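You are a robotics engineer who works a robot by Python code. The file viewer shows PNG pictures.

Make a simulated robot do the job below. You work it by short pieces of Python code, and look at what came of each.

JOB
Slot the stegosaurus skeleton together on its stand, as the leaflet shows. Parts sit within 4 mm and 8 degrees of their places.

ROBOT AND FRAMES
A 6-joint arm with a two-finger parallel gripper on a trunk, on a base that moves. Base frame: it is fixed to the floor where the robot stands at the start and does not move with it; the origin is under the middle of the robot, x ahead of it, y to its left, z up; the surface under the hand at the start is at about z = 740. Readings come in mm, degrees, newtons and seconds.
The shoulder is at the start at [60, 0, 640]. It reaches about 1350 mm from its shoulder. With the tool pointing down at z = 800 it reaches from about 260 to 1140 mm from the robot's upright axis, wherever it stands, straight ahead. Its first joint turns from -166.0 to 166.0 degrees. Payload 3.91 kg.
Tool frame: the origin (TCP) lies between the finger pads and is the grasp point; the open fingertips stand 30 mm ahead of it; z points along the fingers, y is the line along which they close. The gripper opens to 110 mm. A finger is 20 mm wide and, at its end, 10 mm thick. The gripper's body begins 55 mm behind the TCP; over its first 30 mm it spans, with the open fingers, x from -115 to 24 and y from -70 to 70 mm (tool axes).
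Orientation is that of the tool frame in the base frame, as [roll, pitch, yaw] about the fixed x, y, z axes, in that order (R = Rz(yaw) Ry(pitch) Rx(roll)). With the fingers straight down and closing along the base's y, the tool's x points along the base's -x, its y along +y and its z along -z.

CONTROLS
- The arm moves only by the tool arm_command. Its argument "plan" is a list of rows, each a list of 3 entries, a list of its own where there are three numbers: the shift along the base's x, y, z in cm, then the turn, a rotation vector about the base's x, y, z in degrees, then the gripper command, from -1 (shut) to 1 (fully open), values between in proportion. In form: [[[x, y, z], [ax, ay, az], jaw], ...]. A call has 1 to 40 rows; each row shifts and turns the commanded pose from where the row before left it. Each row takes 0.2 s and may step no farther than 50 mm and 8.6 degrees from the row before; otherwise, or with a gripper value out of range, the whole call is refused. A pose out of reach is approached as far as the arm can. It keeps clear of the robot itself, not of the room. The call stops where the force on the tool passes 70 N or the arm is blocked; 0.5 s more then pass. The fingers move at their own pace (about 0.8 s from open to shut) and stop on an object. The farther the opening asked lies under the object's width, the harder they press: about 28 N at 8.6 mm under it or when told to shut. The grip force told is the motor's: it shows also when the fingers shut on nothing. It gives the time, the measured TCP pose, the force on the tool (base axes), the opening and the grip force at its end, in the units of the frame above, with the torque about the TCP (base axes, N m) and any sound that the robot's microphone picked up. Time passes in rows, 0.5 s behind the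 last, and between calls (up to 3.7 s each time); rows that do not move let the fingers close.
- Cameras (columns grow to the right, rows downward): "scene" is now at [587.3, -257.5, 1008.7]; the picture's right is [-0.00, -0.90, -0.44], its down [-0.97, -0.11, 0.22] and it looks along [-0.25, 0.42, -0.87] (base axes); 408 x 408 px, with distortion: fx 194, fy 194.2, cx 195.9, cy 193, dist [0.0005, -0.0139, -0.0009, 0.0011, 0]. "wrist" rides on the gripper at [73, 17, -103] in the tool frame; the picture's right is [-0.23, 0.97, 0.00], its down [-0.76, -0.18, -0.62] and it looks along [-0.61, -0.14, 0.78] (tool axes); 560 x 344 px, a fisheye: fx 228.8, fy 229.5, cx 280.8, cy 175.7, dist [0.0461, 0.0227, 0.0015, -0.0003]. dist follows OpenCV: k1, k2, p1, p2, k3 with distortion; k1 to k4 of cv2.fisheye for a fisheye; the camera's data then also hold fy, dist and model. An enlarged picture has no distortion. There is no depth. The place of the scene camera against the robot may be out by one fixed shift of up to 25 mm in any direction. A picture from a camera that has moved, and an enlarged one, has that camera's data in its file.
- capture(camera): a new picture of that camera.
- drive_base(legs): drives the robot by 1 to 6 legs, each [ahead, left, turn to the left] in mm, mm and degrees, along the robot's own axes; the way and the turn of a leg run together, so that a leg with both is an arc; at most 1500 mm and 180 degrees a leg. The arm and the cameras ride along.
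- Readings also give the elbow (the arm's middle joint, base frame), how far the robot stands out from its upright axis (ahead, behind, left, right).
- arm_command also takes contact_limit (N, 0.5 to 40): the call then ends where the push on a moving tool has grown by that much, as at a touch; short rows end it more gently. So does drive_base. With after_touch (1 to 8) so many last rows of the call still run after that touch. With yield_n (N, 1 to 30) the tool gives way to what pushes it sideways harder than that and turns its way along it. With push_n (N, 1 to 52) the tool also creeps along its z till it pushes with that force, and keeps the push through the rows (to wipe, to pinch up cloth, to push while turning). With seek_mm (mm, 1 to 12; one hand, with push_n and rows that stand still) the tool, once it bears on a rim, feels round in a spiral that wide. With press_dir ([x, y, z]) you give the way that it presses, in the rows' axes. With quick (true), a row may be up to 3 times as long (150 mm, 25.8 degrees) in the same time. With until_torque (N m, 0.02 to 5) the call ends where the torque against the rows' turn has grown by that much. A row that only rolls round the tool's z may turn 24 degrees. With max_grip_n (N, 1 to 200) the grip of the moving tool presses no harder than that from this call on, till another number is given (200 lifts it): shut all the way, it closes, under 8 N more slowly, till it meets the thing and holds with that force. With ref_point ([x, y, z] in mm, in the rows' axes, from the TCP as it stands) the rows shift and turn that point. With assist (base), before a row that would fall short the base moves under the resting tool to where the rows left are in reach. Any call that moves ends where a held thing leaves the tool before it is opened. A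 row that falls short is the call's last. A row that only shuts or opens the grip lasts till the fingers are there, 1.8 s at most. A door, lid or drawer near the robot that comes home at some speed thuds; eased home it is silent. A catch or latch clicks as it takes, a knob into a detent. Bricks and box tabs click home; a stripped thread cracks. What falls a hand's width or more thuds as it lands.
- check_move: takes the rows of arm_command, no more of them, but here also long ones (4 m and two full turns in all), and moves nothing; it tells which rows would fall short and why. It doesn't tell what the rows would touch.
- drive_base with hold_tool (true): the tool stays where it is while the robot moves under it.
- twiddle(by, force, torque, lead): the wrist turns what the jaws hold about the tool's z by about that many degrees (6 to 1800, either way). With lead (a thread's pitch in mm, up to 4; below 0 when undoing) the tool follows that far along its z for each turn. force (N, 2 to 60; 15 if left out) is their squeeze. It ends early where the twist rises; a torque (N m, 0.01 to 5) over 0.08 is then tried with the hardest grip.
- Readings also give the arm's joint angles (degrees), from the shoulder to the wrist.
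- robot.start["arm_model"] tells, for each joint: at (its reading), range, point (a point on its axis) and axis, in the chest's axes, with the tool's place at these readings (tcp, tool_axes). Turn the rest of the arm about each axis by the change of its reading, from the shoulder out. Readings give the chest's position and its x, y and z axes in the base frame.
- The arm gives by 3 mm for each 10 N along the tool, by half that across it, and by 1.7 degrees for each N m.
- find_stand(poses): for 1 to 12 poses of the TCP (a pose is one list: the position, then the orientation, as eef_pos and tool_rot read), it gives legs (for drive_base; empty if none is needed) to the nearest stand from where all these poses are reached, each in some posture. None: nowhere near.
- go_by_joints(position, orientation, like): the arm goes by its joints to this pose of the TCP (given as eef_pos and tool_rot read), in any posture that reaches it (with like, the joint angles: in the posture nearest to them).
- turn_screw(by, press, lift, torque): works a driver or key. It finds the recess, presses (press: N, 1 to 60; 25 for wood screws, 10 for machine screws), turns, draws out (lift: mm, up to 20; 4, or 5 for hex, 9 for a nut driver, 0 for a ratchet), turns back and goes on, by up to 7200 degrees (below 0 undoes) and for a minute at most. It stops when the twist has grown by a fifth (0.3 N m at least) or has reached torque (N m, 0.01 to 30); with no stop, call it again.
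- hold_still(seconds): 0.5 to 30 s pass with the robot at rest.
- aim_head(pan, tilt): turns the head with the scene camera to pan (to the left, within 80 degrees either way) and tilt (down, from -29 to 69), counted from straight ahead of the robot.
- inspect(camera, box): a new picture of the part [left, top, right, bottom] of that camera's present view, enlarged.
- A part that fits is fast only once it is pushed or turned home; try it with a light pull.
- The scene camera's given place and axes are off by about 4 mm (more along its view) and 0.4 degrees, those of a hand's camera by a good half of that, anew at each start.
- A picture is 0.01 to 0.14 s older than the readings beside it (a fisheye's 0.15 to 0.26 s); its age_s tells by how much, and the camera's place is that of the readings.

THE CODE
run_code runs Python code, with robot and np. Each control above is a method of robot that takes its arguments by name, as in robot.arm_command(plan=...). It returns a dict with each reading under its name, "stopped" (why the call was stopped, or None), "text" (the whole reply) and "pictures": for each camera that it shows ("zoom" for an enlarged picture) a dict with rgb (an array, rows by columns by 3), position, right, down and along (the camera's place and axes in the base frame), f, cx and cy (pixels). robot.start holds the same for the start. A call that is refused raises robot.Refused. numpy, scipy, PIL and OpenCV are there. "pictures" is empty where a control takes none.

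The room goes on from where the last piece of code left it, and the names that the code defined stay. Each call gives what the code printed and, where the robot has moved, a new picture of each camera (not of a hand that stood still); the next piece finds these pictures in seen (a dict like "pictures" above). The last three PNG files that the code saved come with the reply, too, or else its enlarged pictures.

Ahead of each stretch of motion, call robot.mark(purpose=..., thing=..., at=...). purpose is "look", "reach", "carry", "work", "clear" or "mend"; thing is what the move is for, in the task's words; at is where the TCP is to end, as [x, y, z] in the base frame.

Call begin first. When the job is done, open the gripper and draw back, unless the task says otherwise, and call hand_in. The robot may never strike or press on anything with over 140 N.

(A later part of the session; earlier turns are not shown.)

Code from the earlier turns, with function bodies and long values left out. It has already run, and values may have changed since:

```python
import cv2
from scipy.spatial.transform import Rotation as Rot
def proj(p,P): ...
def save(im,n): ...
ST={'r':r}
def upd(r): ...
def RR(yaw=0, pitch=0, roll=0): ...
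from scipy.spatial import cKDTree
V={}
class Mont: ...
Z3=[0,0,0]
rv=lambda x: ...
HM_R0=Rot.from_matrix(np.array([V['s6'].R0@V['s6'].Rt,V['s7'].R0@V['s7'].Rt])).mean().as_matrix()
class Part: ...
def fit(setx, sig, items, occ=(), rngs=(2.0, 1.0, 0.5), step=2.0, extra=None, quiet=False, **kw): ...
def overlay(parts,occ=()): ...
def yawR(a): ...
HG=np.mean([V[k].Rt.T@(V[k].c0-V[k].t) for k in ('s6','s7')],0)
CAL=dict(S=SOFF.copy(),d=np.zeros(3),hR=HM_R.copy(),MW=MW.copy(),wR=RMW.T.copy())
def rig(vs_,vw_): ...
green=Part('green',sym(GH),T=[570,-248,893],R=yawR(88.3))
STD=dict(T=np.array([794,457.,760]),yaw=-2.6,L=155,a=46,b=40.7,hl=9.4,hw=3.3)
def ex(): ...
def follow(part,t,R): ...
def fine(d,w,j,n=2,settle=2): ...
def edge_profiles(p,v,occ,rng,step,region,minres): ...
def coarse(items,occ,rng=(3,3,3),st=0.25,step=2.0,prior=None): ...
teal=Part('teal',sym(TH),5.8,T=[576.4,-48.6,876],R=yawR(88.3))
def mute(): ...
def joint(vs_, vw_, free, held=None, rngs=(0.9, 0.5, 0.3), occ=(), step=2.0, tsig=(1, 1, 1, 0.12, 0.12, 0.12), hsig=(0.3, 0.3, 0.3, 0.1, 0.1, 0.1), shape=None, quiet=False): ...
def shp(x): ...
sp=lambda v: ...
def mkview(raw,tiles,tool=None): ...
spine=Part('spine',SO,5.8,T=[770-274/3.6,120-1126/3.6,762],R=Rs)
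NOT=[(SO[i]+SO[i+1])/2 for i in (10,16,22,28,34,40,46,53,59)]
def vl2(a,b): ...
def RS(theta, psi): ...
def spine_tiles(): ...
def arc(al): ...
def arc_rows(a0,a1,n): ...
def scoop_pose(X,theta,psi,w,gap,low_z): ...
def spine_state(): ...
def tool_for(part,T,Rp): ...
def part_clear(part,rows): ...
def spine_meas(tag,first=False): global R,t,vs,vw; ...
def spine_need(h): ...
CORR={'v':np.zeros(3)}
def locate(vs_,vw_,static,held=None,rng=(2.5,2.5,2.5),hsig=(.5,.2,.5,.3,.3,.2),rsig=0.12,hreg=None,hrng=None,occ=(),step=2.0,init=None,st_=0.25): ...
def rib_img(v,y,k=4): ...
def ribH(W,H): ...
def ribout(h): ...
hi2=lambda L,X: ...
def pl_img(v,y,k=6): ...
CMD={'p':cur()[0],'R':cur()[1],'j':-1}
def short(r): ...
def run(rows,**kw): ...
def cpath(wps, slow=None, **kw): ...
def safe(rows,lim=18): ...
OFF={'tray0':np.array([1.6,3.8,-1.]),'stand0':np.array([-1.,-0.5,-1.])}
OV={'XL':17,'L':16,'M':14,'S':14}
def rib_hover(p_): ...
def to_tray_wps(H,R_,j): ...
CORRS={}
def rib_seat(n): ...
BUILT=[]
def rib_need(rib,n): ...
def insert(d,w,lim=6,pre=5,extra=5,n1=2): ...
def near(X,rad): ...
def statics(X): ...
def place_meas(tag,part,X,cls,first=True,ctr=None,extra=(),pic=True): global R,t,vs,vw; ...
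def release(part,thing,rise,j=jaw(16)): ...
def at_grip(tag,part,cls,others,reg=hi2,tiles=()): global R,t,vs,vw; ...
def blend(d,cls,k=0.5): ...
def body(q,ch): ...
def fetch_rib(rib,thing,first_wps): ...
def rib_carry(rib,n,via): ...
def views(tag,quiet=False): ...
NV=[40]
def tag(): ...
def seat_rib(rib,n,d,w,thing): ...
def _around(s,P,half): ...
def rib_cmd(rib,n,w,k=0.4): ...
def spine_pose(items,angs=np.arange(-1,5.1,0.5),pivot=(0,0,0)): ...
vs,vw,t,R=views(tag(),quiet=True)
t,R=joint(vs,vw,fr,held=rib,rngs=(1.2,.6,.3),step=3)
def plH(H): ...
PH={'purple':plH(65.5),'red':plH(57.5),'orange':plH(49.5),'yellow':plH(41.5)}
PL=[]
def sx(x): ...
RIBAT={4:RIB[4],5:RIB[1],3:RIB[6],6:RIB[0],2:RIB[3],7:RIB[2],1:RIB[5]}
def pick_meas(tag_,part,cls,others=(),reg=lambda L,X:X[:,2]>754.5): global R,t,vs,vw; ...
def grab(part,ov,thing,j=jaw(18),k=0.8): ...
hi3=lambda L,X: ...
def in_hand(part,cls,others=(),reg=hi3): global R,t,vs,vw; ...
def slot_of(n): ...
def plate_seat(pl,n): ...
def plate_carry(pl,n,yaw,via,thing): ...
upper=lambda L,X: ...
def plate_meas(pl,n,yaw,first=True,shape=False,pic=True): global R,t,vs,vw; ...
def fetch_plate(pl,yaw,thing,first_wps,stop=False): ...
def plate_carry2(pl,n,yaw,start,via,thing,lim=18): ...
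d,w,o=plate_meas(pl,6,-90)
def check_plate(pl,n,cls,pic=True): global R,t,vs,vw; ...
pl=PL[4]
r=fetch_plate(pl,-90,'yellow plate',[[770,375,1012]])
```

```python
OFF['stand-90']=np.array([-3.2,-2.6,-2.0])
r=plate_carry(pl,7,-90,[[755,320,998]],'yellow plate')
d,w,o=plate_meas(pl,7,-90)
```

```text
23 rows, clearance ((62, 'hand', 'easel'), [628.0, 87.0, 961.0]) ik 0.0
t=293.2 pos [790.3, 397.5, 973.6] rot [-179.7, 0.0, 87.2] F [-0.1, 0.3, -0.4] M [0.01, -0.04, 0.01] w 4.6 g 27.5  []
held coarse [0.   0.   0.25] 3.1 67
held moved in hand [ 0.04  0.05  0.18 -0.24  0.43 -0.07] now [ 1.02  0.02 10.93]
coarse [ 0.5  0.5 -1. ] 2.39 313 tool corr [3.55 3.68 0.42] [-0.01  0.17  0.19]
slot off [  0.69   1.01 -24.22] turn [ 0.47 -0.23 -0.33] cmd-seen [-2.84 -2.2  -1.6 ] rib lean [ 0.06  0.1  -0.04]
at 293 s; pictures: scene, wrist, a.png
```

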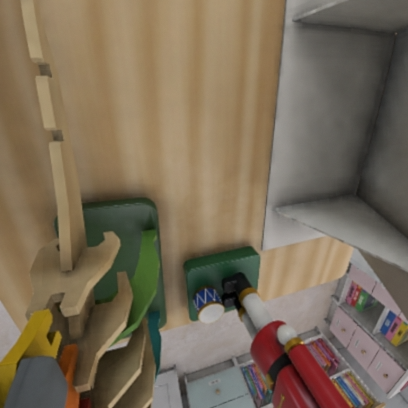

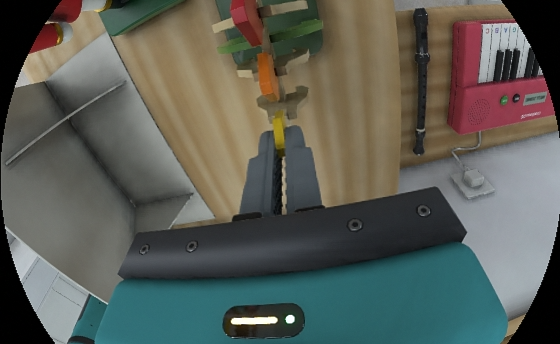

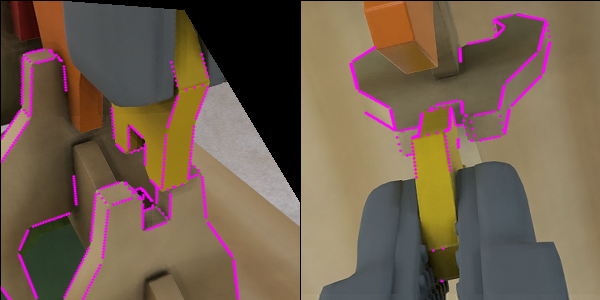

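```python
r=run(fine([d[0]*.9,d[1],d[2]+12],w,-1,n=4,settle=1),contact_limit=2.5)
d,w,o=plate_meas(pl,7,-90,first=False)
```

```text
t=294.4 pos [789.8, 397.8, 960.3] rot [-179.7, 0.0, 87.3] F [0.2, -0.6, 0.4] M [-0.01, 0.01, 0.02] w 4.6 g 27.9  []
held coarse [0.  0.  0.5] 2.83 70
held moved in hand [ 0.13 -0.    0.15 -0.13  0.21  0.02] now [ 0.97 -0.02 10.94]
coarse [-1. -2.  1.] 1.54 263 tool corr [2.58 1.74 1.57] [ 0.08  0.01 -0.15]
slot off [  0.15   2.99 -14.5 ] turn [ 0.1  -0.01  0.09] cmd-seen [-3.04  0.74 -3.95] rib lean [0.29 0.4  0.18]
at 294 s; pictures: scene, wrist, a.png
```

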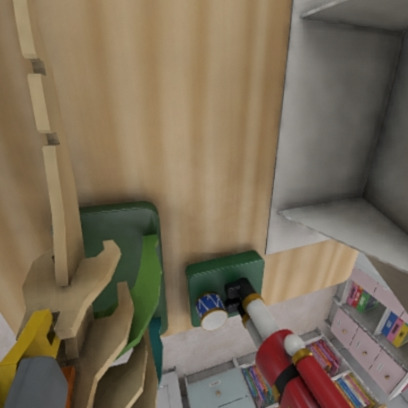

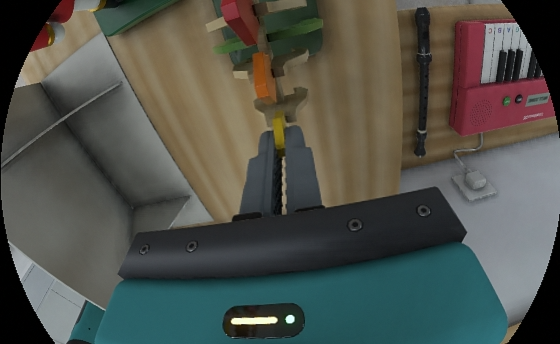

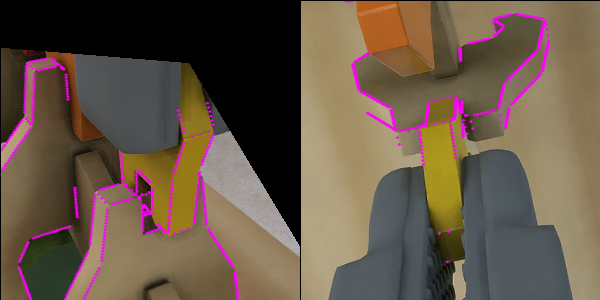

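```python
rb=RIBAT[7]; print(rb.T, RIBAT[6].T)
for n_ in (6,7):
    b=RIBAT[n_]; b.R=spine.R@yawR(90 if (spine.R.T@b.R)[1,0]>0 else -90); print(n_,b.T, spine.l(b.T))
vs,vw,t,R=views(tag(),quiet=True); CORR['v']=np.array([3.55,3.68,0.42]); follow(pl,t,R)
c=rb.w([0,0,-5])-CORR['v']; vs.around(c,45); vs.around(c,100); vw.around(c,47); vw.around(c,85); vs.around(pl.w([0,0,-35]),70); vs.around(spine.w([-150,0,-28]),60)
t,R=locate(vs,vw,[(RIBAT[7],None),(RIBAT[6],upper),(spine,lambda L,X:L[:,0]<0)],pl,rng=(3,3,3),hsig=(.2,.1,.2,.2,.3,.2),st_=0.5,occ=BUILT+[green,teal],step=2.5)
print(slot_of(7)-pl.w([0,0,PH[pl.kind][6,1]]))
Mont([vs.crop(rb.w([0,0,0]),90,500,upv=[0,0,1]),vw.crop(rb.w([0,0,0]),90,500),vs.crop(spine.w([-130,0,-28]),150,500),vw.crop(spine.w([0,0,20]),150,500)],2).save(overlay([pl,rb,RIBAT[6],spine],BUILT))
```

```text
[794.44 402.56 914.86] [796.12 440.74 929.16]
6 [796.12 440.74 929.16] [-19.42  -0.11  43.03]
7 [794.44 402.56 914.86] [-57.63  -0.25  28.71]
held moved in hand [ 0.04  0.06 -0.27 -0.18 -0.04 -0.06] now [ 0.89 -0.11 10.97]
coarse [-0.5 -1.   1. ] 1.74 328 tool corr [3.04 2.39 1.28] [0.1  0.01 0.08]
[  0.2    2.37 -13.79]
at 294 s; pictures: a.png
```

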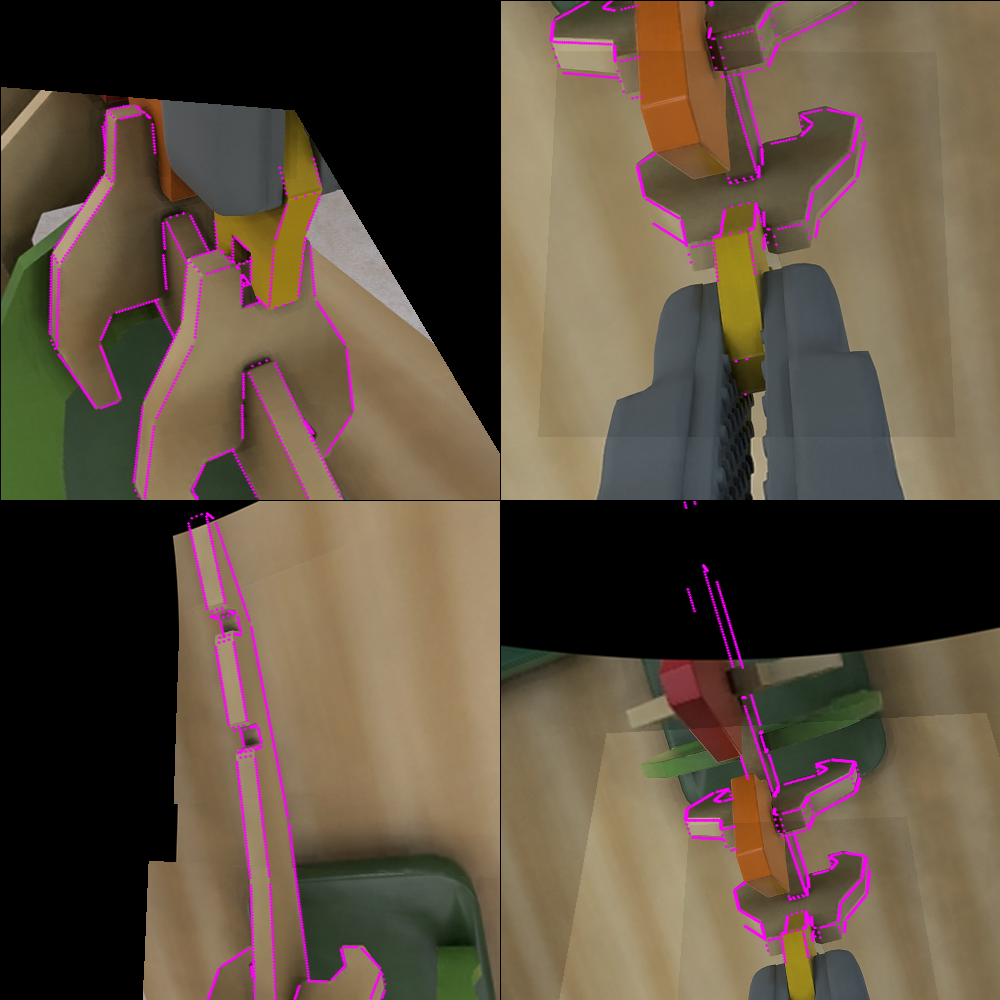

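```python
import copy
for init in ([3.55,3.68,0.42],[3.5,4.7,-0.5]):
    t,R=locate(vs,vw,[(RIBAT[7],None),(RIBAT[6],upper),(spine,lambda L,X:(L[:,0]<0)&(L[:,0]>-110))],pl,rng=(.5,.5,.5),hsig=(.1,.1,.1,.1,.2,.1),st_=0.25,occ=BUILT+[green,teal],step=2.0,init=init)
    print(slot_of(7)-pl.w([0,0,PH[pl.kind][6,1]]))
    for v in (vs,vw):
        for p_ in (RIBAT[7],RIBAT[6]):
            sh,q,N=coarse([(p_,v,None)],BUILT+[pl,spine],(0.01,3,0.01),st=0.25,step=1.5); print(v.cam,p_.name,sh,q,N)
    if init[1]<4: cr=[vs.crop(rb.w([0,0,0]),70,500,upv=[0,0,1]),vw.crop(rb.w([0,0,0]),70,500)]; Mont(cr,2).save(overlay([pl,rb,RIBAT[6],spine],BUILT))
```

```text
held moved in hand [ 0.01 -0.   -0.02 -0.01 -0.02 -0.01] now [ 0.9  -0.11 10.95]
coarse [-0.25 -0.25  0.25] 0.97 345 tool corr [3.25 2.77 1.07] [0.06 0.07 0.2 ]
[  0.04   2.03 -13.6 ]
scene rib2S [-0.01  0.   -0.01] 3.4 99
scene rib0M [-0.01 -0.25 -0.01] 3.05 151
wrist rib2S [-0.01  1.5  -0.01] 2.21 180
wrist rib0M [-0.01  1.25 -0.01] 2.38 141
held moved in hand [ 0.01 -0.   -0.01 -0.01 -0.02 -0.01] now [ 0.91 -0.11 10.94]
coarse [-0.   -0.25  0.5 ] 0.45 338 tool corr [3.31 2.85 0.98] [0.09 0.09 0.22]
[ -0.01   1.93 -13.52]
scene rib2S [-0.01  0.25 -0.01] 3.32 100
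scene rib0M [-0.01  0.   -0.01] 3.07 149
wrist rib2S [-0.01  1.5  -0.01] 2.15 180
wrist rib0M [-0.01  1.25 -0.01] 2.23 141
at 294 s; pictures: a.png
```

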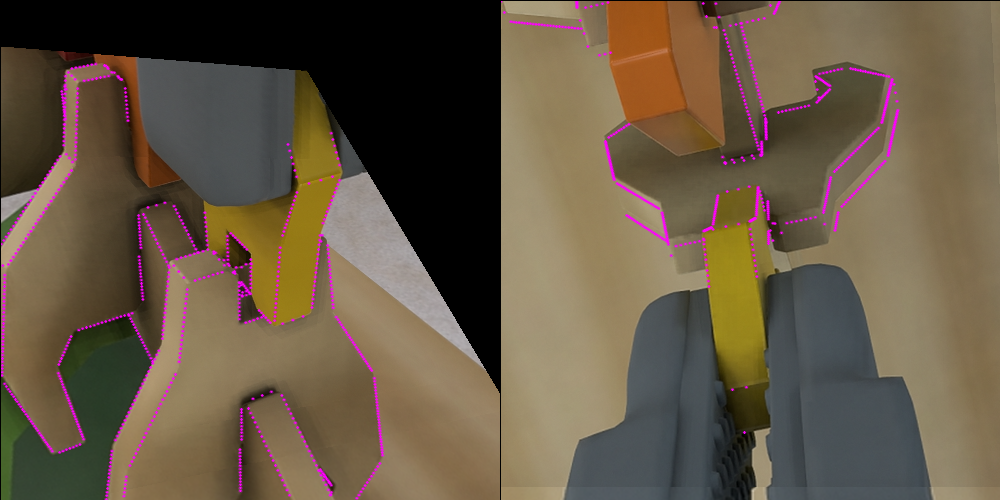

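```python
los=(rb.w([0,0,-5])-vs.c); los/=np.linalg.norm(los); print(los)
from scipy.ndimage import gaussian_filter1d
def scan(items,occ,dirv,rng=7,step=1.5):
    G=np.arange(-rng,rng+.01,.25); sc=np.zeros(len(G)); N=0
    for it in items:
        E=edge_profiles(it[0],it[1],occ,rng,step,it[2],350)
        if E is None: continue
        S,D,tau,n,ks,g,free=E; g=gaussian_filter1d(np.minimum(g,6)*free,2,axis=1); g=g-g.mean(1,keepdims=True)
        for i in range(len(S)): sc+=np.interp(G*(dirv@n[i]),ks,g[i],left=0,right=0)
        N+=len(S)
    return G,sc/N
for p_ in (RIBAT[7],RIBAT[6],RIBAT[5],PL[6],PL[3],green):
    try:
        G_,sc=scan([(p_,vw,None)],BUILT+[pl,spine,green],los); print(p_.name,G_[sc.argmax()],sc.max().round(2),np.round(sc[::4],1))
    except Exception as e: print(p_.name,e)
def ov_all(parts):
    def d(im,c):
        for p in parts:
            S=p.samples(1.2); X=p.pts(S); v=c['view']; X=X[p.facing(S,v.c)&~p.blocks(X,v.c)]; uv=proj(c,c['position']+(X-v.c)@v.R.T@c['Rv'])
            for u,w_ in uv:
                if np.isfinite(u) and 0<=u<im.shape[1]-1 and 0<=w_<im.shape[0]-1: cv2.circle(im,(int(round(u*8)),int(round(w_*8))),6,(255,0,255),-1,cv2.LINE_AA,3)
    return d
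cr=[vw.crop(rb.w([0,0,-5]),55,550)]
Mont(cr,1,'b.png'); Mont(cr,1).save(ov_all([pl,rb]))
```

```text
[ 0.43  0.69 -0.58]
rib2S 1.25 1.0 [-0.1  0.1  0.  -0.  -0.2 -0.1  0.1  0.6  1.   0.4  0.6 -0.1  0.1 -0.1
 -0.2]
rib0M 1.75 1.8 [ 0.1  0.7  0.4  0.1  0.  -0.   0.3  0.2  0.6  1.4 -0.2 -0.3 -0.2 -0.2
 -0.4]
code149:11: RuntimeWarning: invalid value encountered in divide
  return G,sc/N
rib1L -7.0 nan [nan nan nan nan nan nan nan nan nan nan nan nan nan nan nan]
orange6 -0.75 2.95 [-0.6 -0.6 -0.6 -0.4  0.1  1.9  2.9  1.6 -0.3 -0.2 -0.7 -0.3 -0.2 -0.1
  0.4]
red3 0.25 2.13 [ 0.4 -0.1  0.1 -0.   0.   0.9  1.4  2.   1.  -0.6 -1.1 -1.2 -1.2 -0.8
  1. ]
green 0.75 2.27 [ 0.5  0.8  0.2  0.1 -0.  -0.3 -0.3  0.6  2.3 -0.   0.  -0.5 -0.3 -0.1
 -0.5]
at 294 s; pictures: b.png, a.png
```

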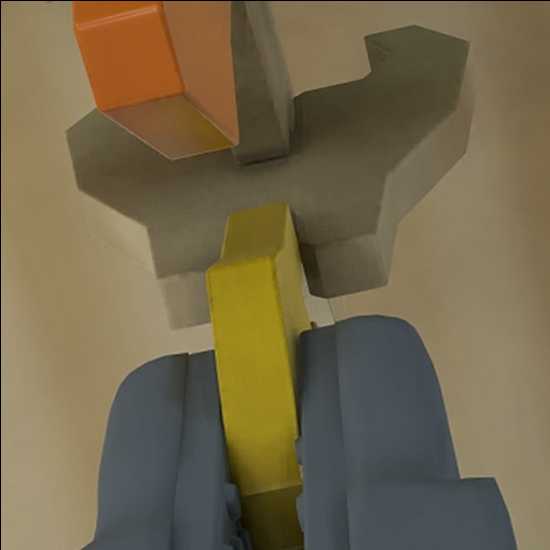

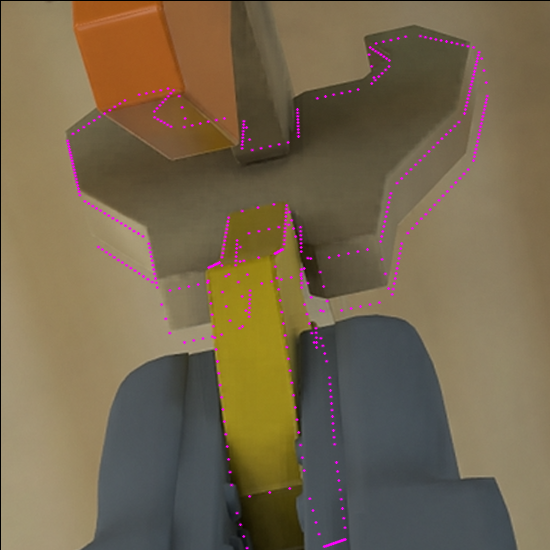

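```python
print(NV[0],[(k,V['w%d'%k].rd['eef_pos']) for k in range(NV[0]-4,NV[0]+1)])
cur_v=(vs,vw)
k=NV[0]-2; a,b=V['s%d'%k],V['w%d'%k]
print('hover tool',a.t, 'now',vs.t)
follow(pl,a.t,a.Rt)
l2=(rb.w([0,0,-5])-a.c); l2/=np.linalg.norm(l2)
for p_ in (RIBAT[7],RIBAT[6],PL[6],PL[3],green):
    G_,sc=scan([(p_,b,None)],BUILT+[pl,spine,green],l2); print(p_.name,G_[sc.argmax()],sc.max().round(2),np.round(sc[::4],1))
cr=[b.crop(rb.w([0,0,-5]),55,500),a.crop(rb.w([0,0,0]),55,500,upv=[0,0,1])]
Mont(cr,2).save(ov_all([pl,rb]))
follow(pl,vs.t,vs.Rt)
```

```text
69 [(65, [791.9, 435.7, 1000.1]), (66, [505.0, -74.2, 795.9]), (67, [790.3, 397.5, 973.6]), (68, [789.8, 397.8, 960.3]), (69, [789.8, 397.8, 960.3])]
hover tool [793.75 400.78 974.37] now [794.57 399.8  963.23]
rib2S -0.25 3.34 [0.4 0.5 0.4 0.6 0.6 0.6 1.4 2.7 0.9 0.7 0.6 0.7 0.6 0.6 0.5]
rib0M 0.0 2.61 [ 0.1 -0.   0.1  0.1 -0.1  0.1  0.2  2.6  0.1 -0.3 -0.1 -0.2 -0.2  0.5
 -0.2]
orange6 0.0 4.3 [-0.3 -0.7 -0.5 -0.5 -0.6 -0.4  1.9  4.3  1.3 -0.5 -0.6 -0.5 -0.3  0.3
  0.7]
red3 0.25 3.45 [-0.3 -0.2 -0.5 -0.5 -0.6 -0.6  0.4  3.4  0.7 -0.3 -0.6 -0.7 -0.7 -0.7
  0.3]
green -0.25 2.72 [-0.2 -0.2 -0.2 -0.4 -0.2 -0.1  0.7  2.4 -0.1 -0.3 -0.1 -0.2 -0.3 -0.1
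 -0.2]
at 294 s; pictures: a.png
```

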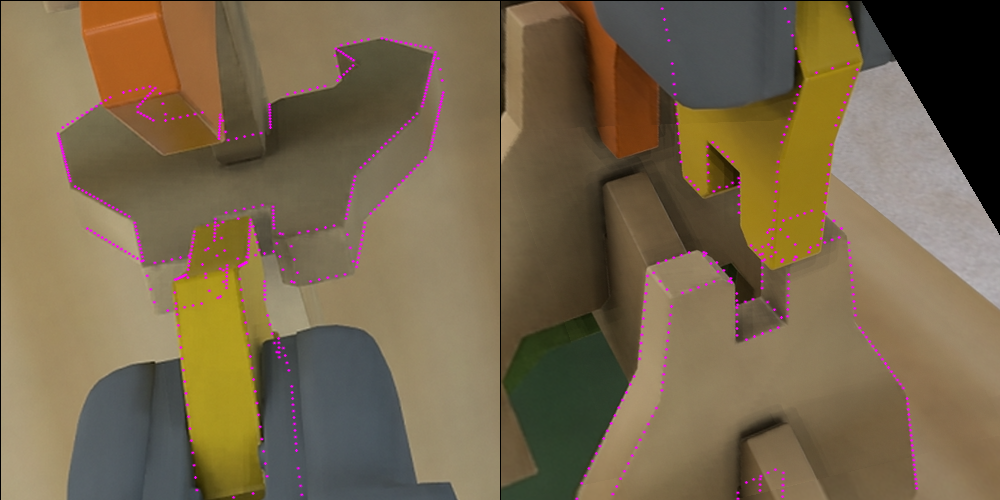

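```python
vs,vw=cur_v
vw.around(PL[3].T-[3,3,0],47); vw.around(green.w([0,0,-10]),80); vs.around(green.w([0,0,-40]),60)
GRP=[spine]+[RIBAT[n] for n in range(1,8)]+[PL[5],PL[3],PL[6]]
SAVE={id(p_):(p_.T.copy(),p_.R.copy()) for p_ in GRP}
def restore():
    for p_ in GRP: p_.T,p_.R=SAVE[id(p_)][0].copy(),SAVE[id(p_)][1].copy()
def setgrp(x):
    Q=rv(x[3:6]); pv=np.array([796.84,460.13,886.13])
    for p_ in GRP: T_,R_=SAVE[id(p_)]; p_.T=pv+Q@(T_-pv)+x[:3]; p_.R=Q@R_
def settool(v1,v2,c,dw=Z3):
    t0,R0_=rig(v1,v2); Q=rv(np.array(dw,float)); t_=t0+c
    for v in (v1,v2): v.c=t_+Q@(v.c-t0); v.R=v.R@Q.T; v.t=t_; v.Rt=Q@R0_
    return t_,Q@R0_
c0=np.array([3.55,3.68,0.42]); t,R=settool(vs,vw,c0,[0,.17,.19]); follow(pl,t,R); print(t)
occ=GRP+[pl,green,teal]
def score(items):
    tot=[]
    for it in items:
        E=edge_profiles(it[0],it[1],occ,1.0,2.5,it[2],200)
        if E is None: tot.append(0); continue
        S,D,tau,n,ks,g,free=E; g=gaussian_filter1d(np.minimum(g,6)*free,2,axis=1); tot.append(g[:,np.argmin(abs(ks))].mean())
    return np.round(tot,1)
its=[(spine,vs,None),(RIBAT[7],vs,None),(RIBAT[6],vs,None),(RIBAT[7],vw,None),(RIBAT[6],vw,None),(PL[6],vw,None),(PL[3],vw,None),(green,vs,None),(green,vw,None)]
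for a_ in (0,.5,1,1.5,2,2.5,3):
    setgrp(np.r_[0,0,0,a_,0,0]); s_=score(its); print(a_,s_,s_.sum())
restore()
Mont([vs.crop(spine.w([-60,0,-10]),200,550),vw.crop(spine.w([-20,0,30]),120,550)],2).save(overlay(GRP+[pl,green],[]))
```

```text
[794.8  400.63 962.67]
0 [4.4 3.4 4.6 1.2 1.4 3.4 2.5 2.4 1. ] 24.3
0.5 [3.3 2.9 4.6 1.3 1.4 2.6 1.8 2.4 0.9] 21.199999999999996
1 [2.  2.8 4.2 1.4 1.3 1.8 1.4 2.4 1. ] 18.299999999999997
1.5 [1.6 2.6 3.5 1.5 1.2 1.3 1.3 2.4 1. ] 16.4
2 [1.2 2.4 3.  1.7 1.2 0.9 1.3 2.4 0.9] 15.000000000000002
2.5 [1.1 2.2 2.7 1.9 1.3 1.1 1.5 2.4 0.9] 15.100000000000001
3 [1.  2.  2.5 1.7 1.5 1.1 1.6 2.4 0.8] 14.600000000000001
at 294 s; pictures: a.png
```

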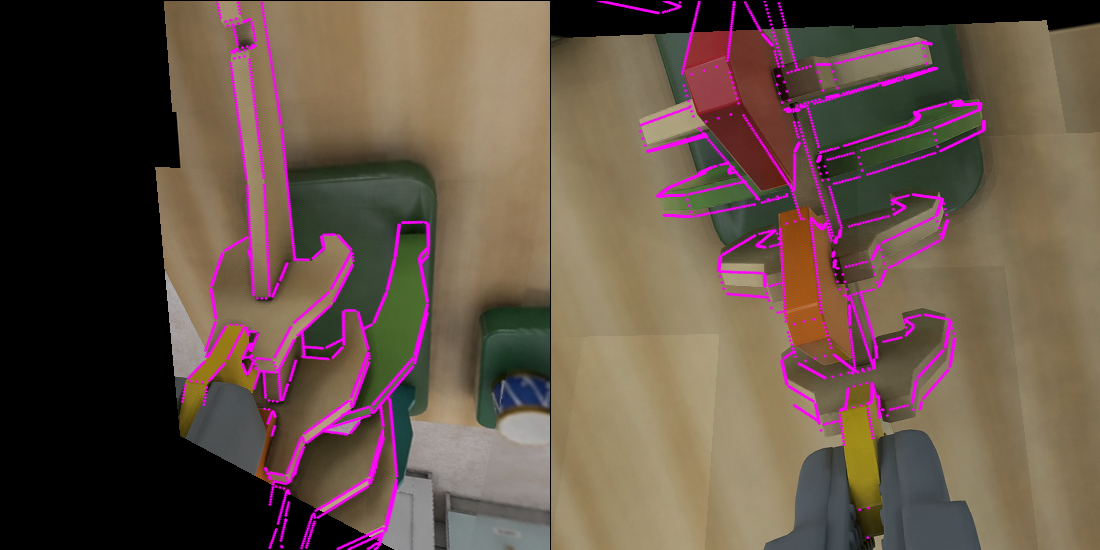

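```python
print([ (k,V[k].raw.get('age_s')) for k in ('w67','s67','w68','s68','w69','s69')])
r=upd(robot.hold_still(seconds=1.0)); short(r)
CORRS['stand-90']=np.array([3.3,3.0,.9])
d,w,o=plate_meas(pl,7,-90,first=True)
Mont([vw.crop(rb.w([0,0,-5]),55,450),vs.crop(rb.w([0,0,0]),55,450,upv=[0,0,1])],2).save(ov_all([pl,rb]))
```

```text
[('w67', 0.24), ('s67', 0.105), ('w68', 0.242), ('s68', 0.106), ('w69', 0.242), ('s69', 0.106)]
t=295.4 pos [789.8, 397.8, 960.4] rot [-179.7, 0.0, 87.3] F [0.1, 0.6, 0.3] M [0.03, 0.0, -0.01] w 4.6 g 27.8  []
held coarse [0. 0. 0.] 3.07 71
held moved in hand [ 0.08  0.    0.02  0.   -0.06 -0.11] now [ 0.99 -0.11 10.96]
coarse [-0.  -0.5 -0. ] 2.76 240 tool corr [3.18 2.62 0.88] [ 0.02 -0.05  0.09]
slot off [ -0.08   2.   -13.38] turn [ 0.19  0.12 -0.21] cmd-seen [-3.21 -0.26 -2.87] rib lean [0.41 0.27 0.19]
at 295 s; pictures: scene, wrist, a.png
```

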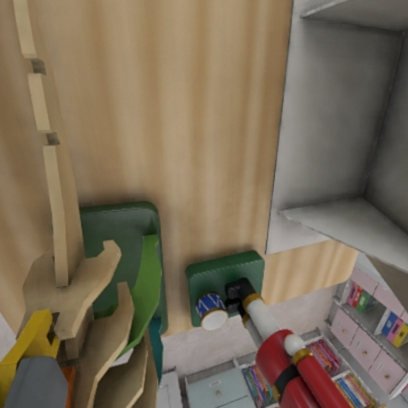

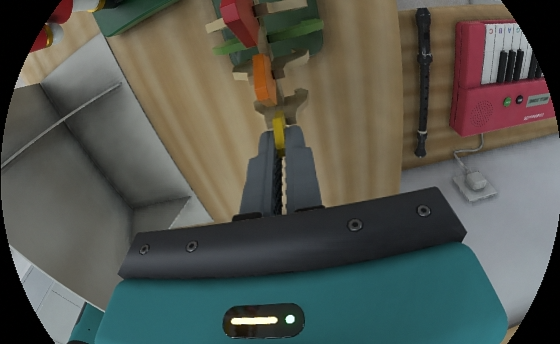

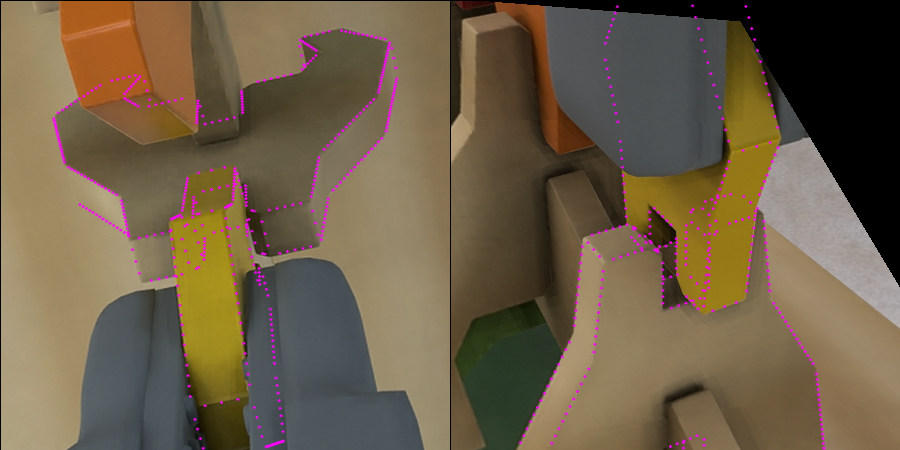

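```python
r=run(fine([0,2.0,-3.5],w,-1,n=2,settle=3),contact_limit=2.5)
d,w,o=plate_meas(pl,7,-90,first=False)
```

```text
t=296.5 pos [791.7, 400.3, 955.0] rot [-179.7, 0.0, 87.3] F [0.2, 0.0, 0.5] M [-0.03, -0.05, 0.01] w 4.6 g 27.8  []
held coarse [0.   0.   0.25] 2.57 72
held moved in hand [ 0.13  0.04 -0.09 -0.06 -0.29  0.02] now [ 1.   -0.13 10.91]
coarse [-0. -0. -0.] 2.73 246 tool corr [3.41 2.78 0.74] [0.06 0.16 0.06]
slot off [-0.13 -0.74 -8.19] turn [ 0.36 -0.   -0.19] cmd-seen [-3.25 -1.1  -1.18] rib lean [0.25 0.35 0.16]
at 297 s; pictures: scene, wrist, a.png
```

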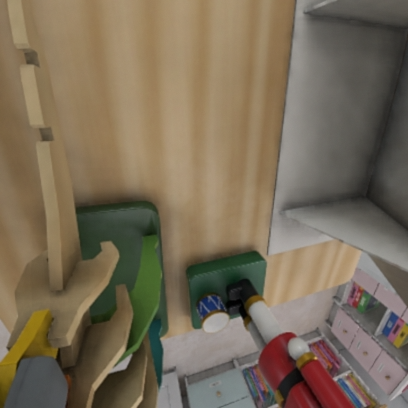

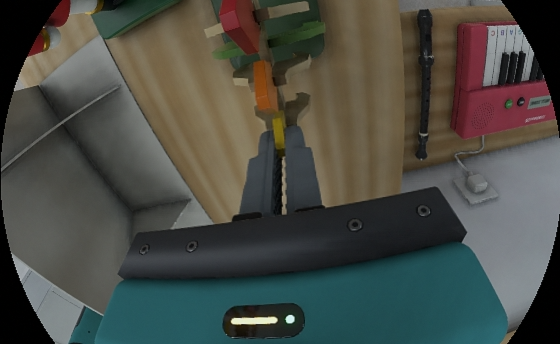

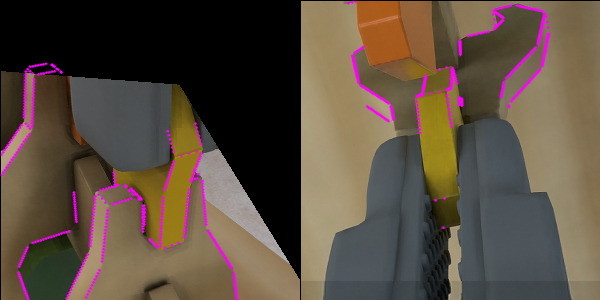

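```python
r=run(fine([0,-0.4,-7.2],Z3,-1,n=3,settle=3),contact_limit=2.5)
d,w,o=plate_meas(pl,7,-90,first=False)
```

```text
t=297.9 pos [789.8, 399.3, 949.1] rot [-179.7, 0.0, 87.3] F [-0.8, -0.2, -0.2] M [0.02, 0.01, 0.01] w 4.6 g 28.0  []
held coarse [0. 0. 0.] 2.15 68
held moved in hand [ 0.14  0.02 -0.27 -0.03  0.05 -0.06] now [ 0.98 -0.12 10.96]
coarse [-0.5 -0.  -0. ] 2.46 215 tool corr [3.28 2.76 0.98] [ 0.01  0.15 -0.01]
slot off [ 0.02  0.32 -1.57] turn [ 0.34  0.07 -0.17] cmd-seen [-3.23 -0.56 -1.88] rib lean [0.54 0.52 0.23]
at 298 s; pictures: scene, wrist, a.png
```

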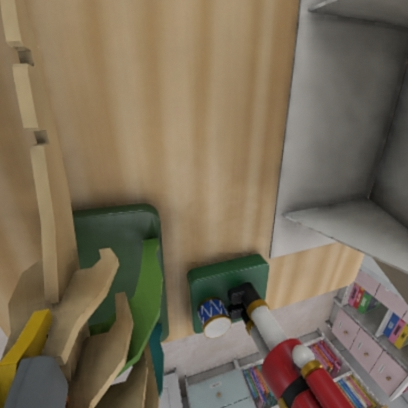

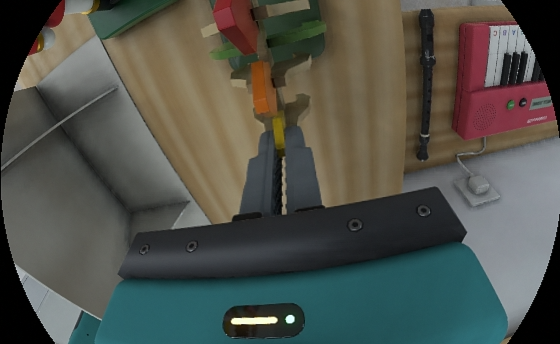

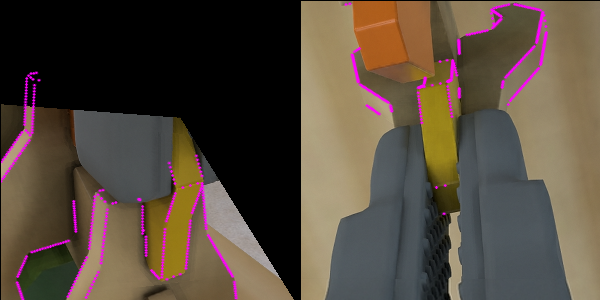

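```python
release(pl,'yellow plate',32)
check_plate(pl,7,'stand-90')
```

```text
t=299.7 pos [790.2, 398.5, 981.7] rot [-179.9, -0.3, 86.8] F [0.2, 0.0, 0.9] M [-0.02, -0.01, 0.01] w 20.1 g 0.1  []
coarse [-0.  -0.  -0.5] 2.57 290 tool corr [3.54 2.74 0.53] [-0.04  0.16  0.18]
slot off [-0.08  0.03 -0.57] turn [ 0.04  0.16 -0.63] rib [794.25 402.59 914.8 ] lean [0.02 0.04 0.18]
at 300 s; pictures: scene, wrist, a.png
```

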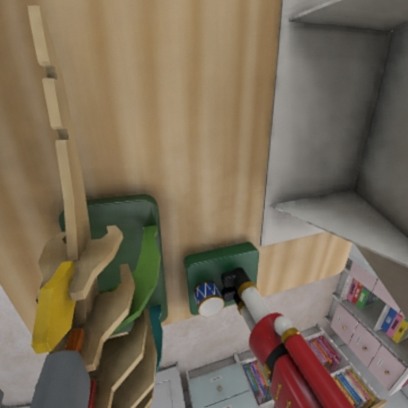

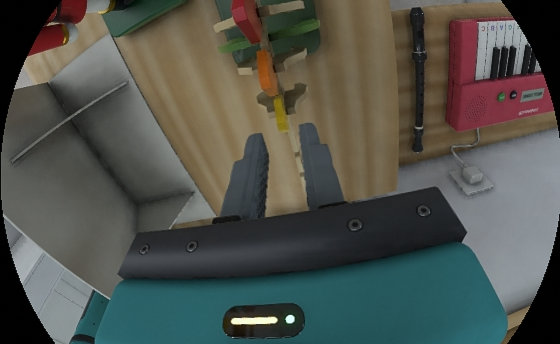

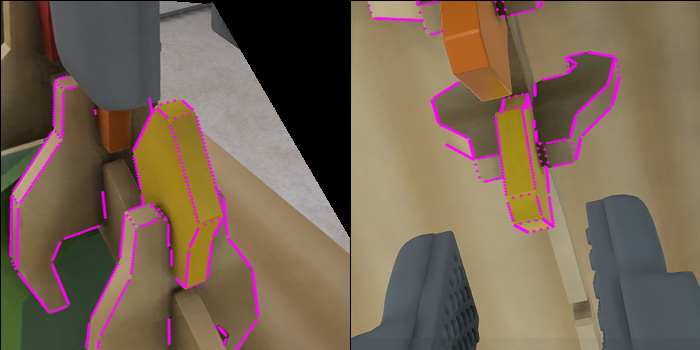

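```python
pl=PL[1]
r=fetch_plate(pl,90,'red plate',[[768,350,996]],stop=True)
r=upd(robot.hold_still(seconds=0.5))
pick_meas(tag(),pl,'tray90',[PL[2],PL[0]])
```

```text
32 rows, clearance ((43, 'head', 'wall'), [638.0, 104.0, 994.0]) ik 0.0
t=307.0 pos [498.2, -268.7, 842.6] rot [-180.0, 0.0, -92.2] F [-0.2, -0.5, 0.4] M [0.02, 0.01, 0.01] w 20.1 g 0.2  []
coarse [-0.5  1.  -1. ] 3.31 198 tool corr [ 0.62 -5.23 -1.3 ] [ 0.17 -0.19 -0.11]
part top in tool [-1.53 -0.42 41.21] cmd-seen [-0.06  6.44  0.5 ] reading-seen [ 0.07  4.42 -0.81]
at 308 s; pictures: scene, wrist, a.png
```

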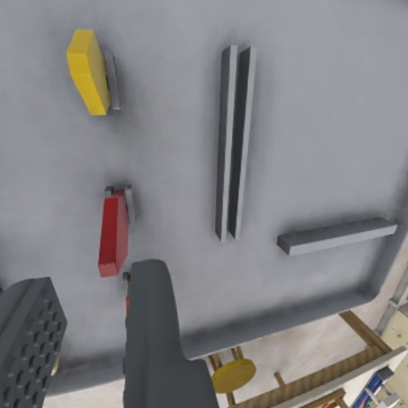

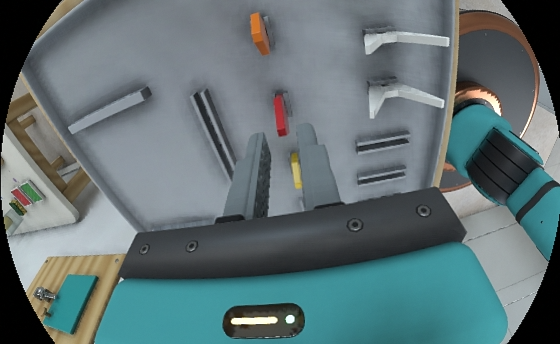

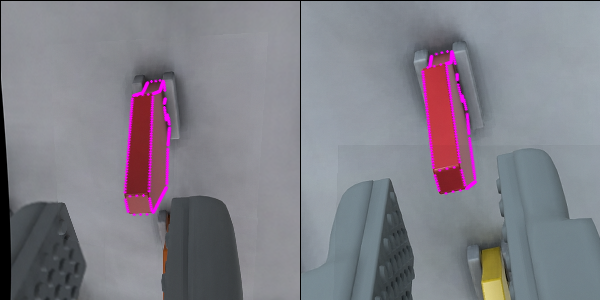

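```python
for b_ in ([355,15,415,75],[400,15,460,75],[355,70,415,130],[400,70,460,130]): vw.add(b_)
KS1=NV[0]; print(KS1)
r=grab(pl,OV[pl.kind],'red plate')
r=upd(robot.hold_still(seconds=0.5))
OFF['tray90']=in_hand(pl,'tray90'); print(OFF['tray90'],pl.inh[0])
for b_ in ([365,0,435,70],[420,0,490,70],[365,55,435,125],[420,55,490,125]): vw.add(b_)
KS2=NV[0]; mute()
```

```text
74
t=309.4 pos [499.4, -266.9, 807.9] rot [179.8, 0.1, -92.2] F [-0.4, 0.2, -0.1] M [-0.04, -0.01, -0.01] w 4.9 g 27.9  []
held coarse [-0.75  0.25 -1.25] 2.47 46
held moved in hand [ 0.05 -0.03  0.07 -0.04  0.   -0.04] now [-0.17  0.73  7.32]
plate shift by rig [-0.23 -0.29 -0.43] cmd-seen if it stayed [-0.97  6.31 -0.82]
[-0.97  6.31 -0.82] [-0.17  0.73  7.32]
at 310 s; pictures: scene, wrist
```

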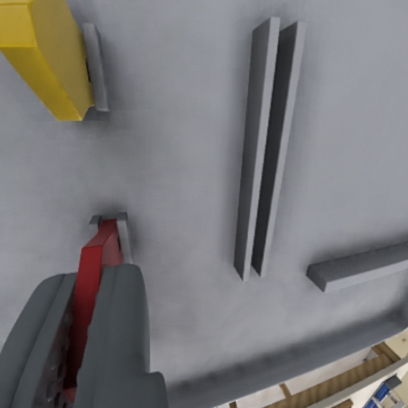

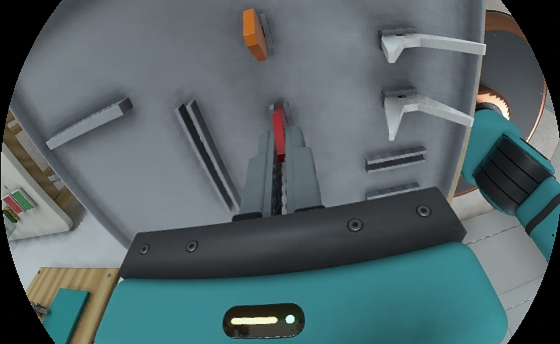

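```python
for k in ['6','7','32','42','60','64','66','67','72','73','74','75']:
    a,b=V['s'+k],V['w'+k]
    try: rd=b.rd
    except: continue
    Rr=Rot.from_euler('xyz',rd['tool_rot'],degrees=True).as_matrix(); p_=np.array(rd['eef_pos'])
    print(k,rd['tool_rot'],'scene pos in tool',Rr.T@(a.c0-p_),'along',Rr.T@a.R0[2],'right',Rr.T@a.R0[0], 'wrist',Rr.T@(b.c0-p_))
print(ST['r']['text']); print(HM_R0,HG,CAL)
```

```text
7 [-179.8, 0.3, 88.1] scene pos in tool [-63.83 -30.46 -15.86] along [ 0.37 -0.24  0.9 ] right [-0.   -0.97 -0.26] wrist [  73.84   18.88 -103.45]
32 [-179.8, -0.1, 177.8] scene pos in tool [-64.47 -29.9  -15.41] along [ 0.37 -0.24  0.9 ] right [-0.   -0.97 -0.26] wrist [  72.95   15.66 -103.13]
42 [-179.8, 0.0, 177.9] scene pos in tool [-63.68 -31.05 -17.79] along [ 0.37 -0.24  0.9 ] right [ 0.   -0.97 -0.26] wrist [  74.84   15.7  -105.06]
60 [-179.6, -0.1, 87.3] scene pos in tool [-65.15 -29.98 -17.3 ] along [ 0.37 -0.24  0.9 ] right [ 0.   -0.97 -0.26] wrist [  71.3    17.04 -105.  ]
64 [179.9, -0.1, 87.2] scene pos in tool [-64.85 -30.74 -17.47] along [ 0.37 -0.24  0.9 ] right [-0.   -0.97 -0.26] wrist [  71.93   17.9  -104.64]
66 [-179.8, -0.1, 88.3] scene pos in tool [-64.3  -30.36 -16.81] along [ 0.37 -0.24  0.9 ] right [ 0.   -0.97 -0.26] wrist [  71.95   17.62 -103.24]
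67 [-179.7, 0.0, 87.2] scene pos in tool [-64.67 -30.66 -15.04] along [ 0.37 -0.24  0.9 ] right [-0.   -0.97 -0.26] wrist [  72.17   15.56 -102.08]
72 [-179.7, 0.0, 87.3] scene pos in tool [-64.54 -29.18 -16.35] along [ 0.37 -0.24  0.9 ] right [ 0.   -0.97 -0.26] wrist [  72.07   18.38 -103.8 ]
73 [-179.9, -0.3, 86.8] scene pos in tool [-65.09 -30.04 -15.79] along [ 0.37 -0.24  0.9 ] right [ 0.   -0.97 -0.26] wrist [  71.59   16.68 -102.26]
74 [-180.0, 0.0, -92.2] scene pos in tool [-64.89 -29.83 -17.2 ] along [ 0.37 -0.24  0.9 ] right [-0.   -0.97 -0.26] wrist [  73.72   17.38 -105.2 ]
75 [179.8, 0.1, -92.2] scene pos in tool [-64.35 -30.59 -17.09] along [ 0.37 -0.24  0.9 ] right [-0.   -0.97 -0.26] wrist [  74.69   16.6  -105.17]
clock: 309.9
eef_pos: [499.1, -266.5, 807.9]
tool_rot: [179.8, 0.1, -92.2]
wrist_force: [-1.0, -0.4, 0.0]
mean force: [0.03, -0.58, 0.15]
moment: [0.02, 0.03, -0.05]
width: 4.9
grip_force: 27.4
joint angles: [31.3, -3.6, 0.0, 122.0, 0.0, 61.7, -119.2]
elbow: [70.7, -5.8, 1234.4]
robot x, y, heading: [-1.8, -3.5, 0.1]
stands out: [570.0, 305.0, 305.0, 367.0]
chest position: [62.1, -0.9, 639.0]
chest axes: [[1.0, 0.0, -0.0023], [0.0, 1.0, 0.0009], [0.0023, -0.0009, 1.0]]
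head pan, tilt: [-14.9, 21.9]
[[-0.   -0.97 -0.26]
 [ 0.93  0.1  -0.36]
 [ 0.37 -0.24  0.9 ]] [-64.1  -30.61 -14.99] {'S': array([-16.65, -15.46,   0.55]), 'd': array([-4.85, -2.68, -2.8 ]), 'hR': array([[-0.  , -0.97, -0.25],
       [ 0.93,  0.09, -0.36],
       [ 0.37, -0.23,  0.9 ]]), 'MW': array([  73. ,   15.8, -103. ]), 'wR': array([[-0.23,  0.97, -0.  ],
       [-0.76, -0.18, -0.62],
       [-0.61, -0.14,  0.78]])}
at 310 s; pictures: none, as the robot has not moved
```

```python
ims=[]
for k in ['66','73','74','75']:
    a=V['s'+k]; im=a.raw['rgb'].copy(); q=dict(a.raw); q['position']=a.c; q['right'],q['down'],q['along']=a.R
    u,v=proj(q,a.t+a.Rt@[0,0,30]); cv2.circle(im,(int(u),int(v)),4,(255,0,255),-1); ims.append(im); print(k,u,v,a.raw['f'],a.raw['cx'],a.raw['cy'],a.raw.get('age_s'))
save(np.vstack([np.hstack(ims[:2]),np.hstack(ims[2:])]),'a.png')
```

```text
66 23.781937577888556 382.784238271863 194.0 195.9 193.0 0.13
73 24.825171176162343 383.8763822195326 194.0 195.9 193.0 0.131
74 102.318438590006 301.17934930945535 194.0 195.9 193.0 0.119
75 102.30108750208663 301.2598577750197 194.0 195.9 193.0 0.122
at 310 s; pictures: a.png
```

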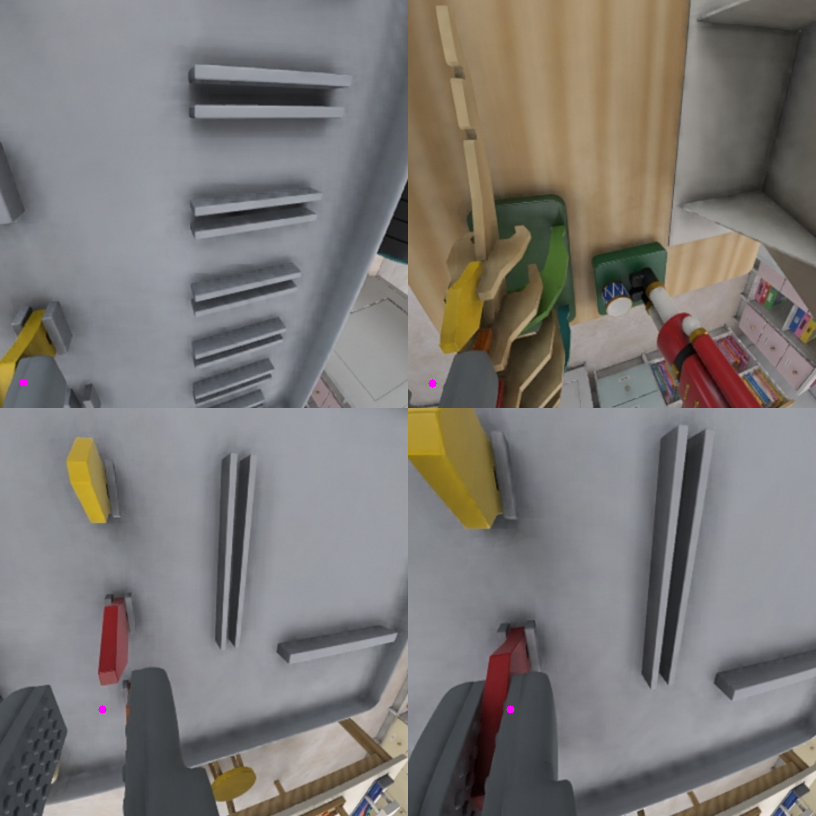

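```python
a,b=V['s75'],V['w75']; a4,b4=V['s74'],V['w74']
for p_ in (PL[2],): a.around(p_.w([0,0,-20]),70)
b.around(PL[0].w([0,0,-20]),50)
T_red=np.array([499.26,-270.98,801.7]); red_st=Part('redst',pl.out,pl.th,T_red,PL[0].R.copy())
inh0=(np.array([0,-0.05,6.5]),np.diag([1,-1,-1.]))
P0={id(p_):(p_.T.copy(),p_.R.copy()) for p_ in (PL[0],PL[2],red_st)}
c4=np.array([0.62,-5.23,-1.3]); c5=c4.copy()
def sx(x):
    dl=x[:3]
    for (v1,v2,c_,i) in ((a4,b4,c4,3),(a,b,c5,9)):
        t_,R_=settool(v1,v2,c_+x[i:i+3],x[i+3:i+6]); v1.c=v1.c+dl; v1.R=rv(x[15:18])@v1.R
    pl.inh=(inh0[0]+x[18:21],rv(x[21:24])@inh0[1]); follow(pl,a.t,a.Rt)
    for p_,i in ((PL[0],24),(PL[2],27),(red_st,30)): p_.T=P0[id(p_)][0]+x[i:i+3]
sig=[1.5]*3+[1,1,1,.15,.15,.15]*2+[.1]*3+[1.5,.08,1.5,.15,.7,.15]+[.3,.3,.15]*3
rg=lambda L,X:X[:,2]>754.5
its=[(p_,v,rg) for p_ in (PL[0],PL[2],red_st) for v in (a4,b4)]+[(p_,v,rg) for p_ in (PL[0],PL[2],pl) for v in (a,b)]
pl.held=True
x,sd=fit(sx,sig,its,occ=[PL[0],PL[2]],rngs=(2,1.5,1,.5,.3),step=1.5)
print('head',x[:3],sd[:3],x[15:18]); print(x[3:15]); print(pl.inh[0],x[21:24]); print(x[24:])
Mont([a.crop(pl.w([0,0,-30]),60,350),b.crop(pl.w([0,0,-30]),60,350),a.crop(PL[2].w([0,0,-20]),70,350),b.crop(PL[0].w([0,0,-20]),70,350)],2).save(overlay([pl,PL[0],PL[2]],[]))
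```

```text
fit [('orange0', 's', 17, 0.03), ('orange0', 'w', 106, 0.05), ('yellow2', 's', 87, 0.05), ('yellow2', 'w', 46, 0.1), ('redst', 's', 72, 0.02), ('redst', 'w', 65, 0.05), ('orange0', 'w', 106, 0.04), ('yellow2', 's', 50, 0.06), ('red1', 's', 38, 0.07), ('red1', 'w', 22, 0.08)]
head [ 0.25 -0.19  0.53] [0.11 0.2  0.21] [-0.1   0.02 -0.  ]
[-0.23  0.25 -0.12 -0.09 -0.33 -0.24 -0.32  0.47  0.14 -0.05 -0.26 -0.41]
[0.07 0.04 6.72] [-0.1  -0.95 -0.34]
[-0.18  0.35  0.01  0.24 -0.37  0.04 -0.01 -0.04 -0.06]
at 310 s; pictures: a.png
```

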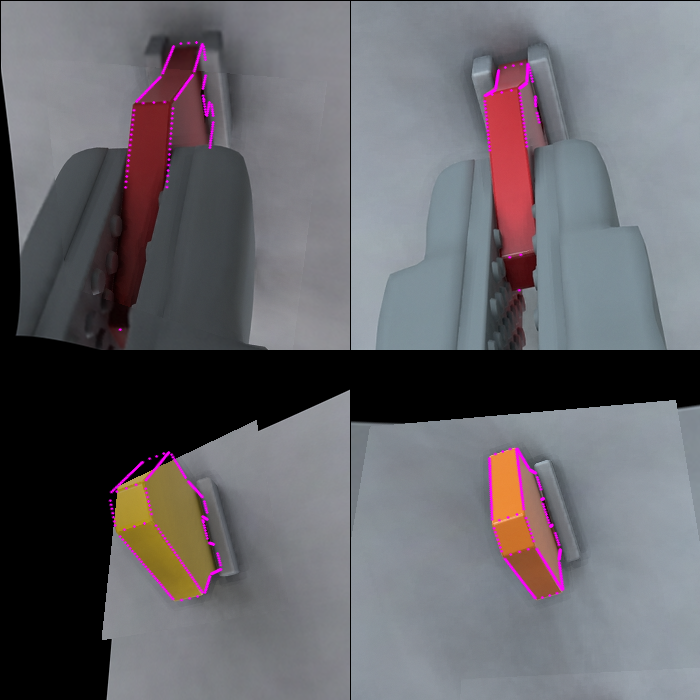

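```python
_rig0=rig
def rig(vs_,vw_):
    t_,R_=_rig0(vs_,vw_)
    if R_[1,0]<-0.7: vs_.c=vs_.c+[0.25,-0.19,0.53]
    return t_,R_
CORRS['tray90']=np.array([0.35,-4.85,-1.3]); OFF['tray90']=np.array([-0.6,6.1,-0.4])
OFF['stand90']=np.array([-2.8,3.4,-1.8]); CORRS['stand90']=np.array([2.7,-4.7,0.5])
def built_clear(part,rows,off):
    # least distance of the held part, the fingers and the head from what is built
    pts=np.vstack([b.pts(b.samples(2.5)) for b in BUILT+[spine,green,teal]]); T=cKDTree(pts)
    p,R=CMD['p']-off,CMD['R']; m={}
    L=part.l(part.pts(part.samples(3.0)))@part.inh[1].T+part.inh[0] if part is not None else None
    F=np.array([[x_,s*(3+y_+(30-z_)*.12),z_] for x_ in (-10,0,10) for s in (-1,1) for y_ in (0,10) for z_ in range(-40,31,5)],float)
    Hd=np.array([[x_,y_,z_] for x_ in range(-115,25,10) for y_ in range(-70,71,10) for z_ in (-55,)]+[[x_,y_,-24] for x_ in range(-100,-49,10) for y_ in range(-55,6,10)],float)
    for s_,w_,_ in rows:
        for f_ in (.5,.5):
            p=p+np.array(s_)*10*f_; R=Rot.from_rotvec(np.array(w_)*f_,degrees=True)*R
            for nm,X in (('part',L),('fingers',F),('body',Hd)):
                if X is None: continue
                m[nm]=min(m.get(nm,(1e9,)),(round(float(T.query(R.apply(X)+p)[0].min()),1),np.round(p).tolist()))
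    print(m); return m
from scipy.spatial import cKDTree
def front_rows(pl,n,zs):
    cls='stand90'; p=CMD['p'].copy(); Rs_=RR(90+STD['yaw']); S=plate_seat(pl,n)-Rs_.apply(pl.inh[0]); H=S+[0,0,25]+OFF[cls]
    wp=[(p+[0,0,28],CMD['R'],-1),([p[0]+35,p[1]+30,p[2]+85],CMD['R'],-1),([645,60,985],Rs_,-1),([668,200,1008],Rs_,-1),([748,390,zs[0]],Rs_,-1),([H[0]-42,520,zs[1]],Rs_,-1)]
    if n<3: wp+=[(H+[-38,-6,zs[2]],Rs_,-1)]
    else: wp+=[(H+[-36,5,zs[2]],Rs_,-1)]
    wp+=[(H+[0,2,9],Rs_,-1)]
    return S,cpath(wp,slow=[0,-2,-9],rnd=22)+[[Z3,Z3,-1]]*2
S,rows=front_rows(pl,3,(1015,1017,11)); print(S)
m=built_clear(pl,rows,OFF['stand90']); print(part_clear(pl,rows)); safe(rows)
```

```text
[801.43 555.01 980.94]
{'part': (7.8, [801.0, 555.0, 1006.0]), 'fingers': (18.2, [801.0, 555.0, 1006.0]), 'body': (52.8, [752.0, 413.0, 1017.0])}
(108, 'nut', [762.0, 550.0, 1015.0])
33 rows, clearance ((55, 'hand', 'nut'), [762.0, 551.0, 1016.0]) ik 0.0
at 310 s; pictures: none, as the robot has not moved
```

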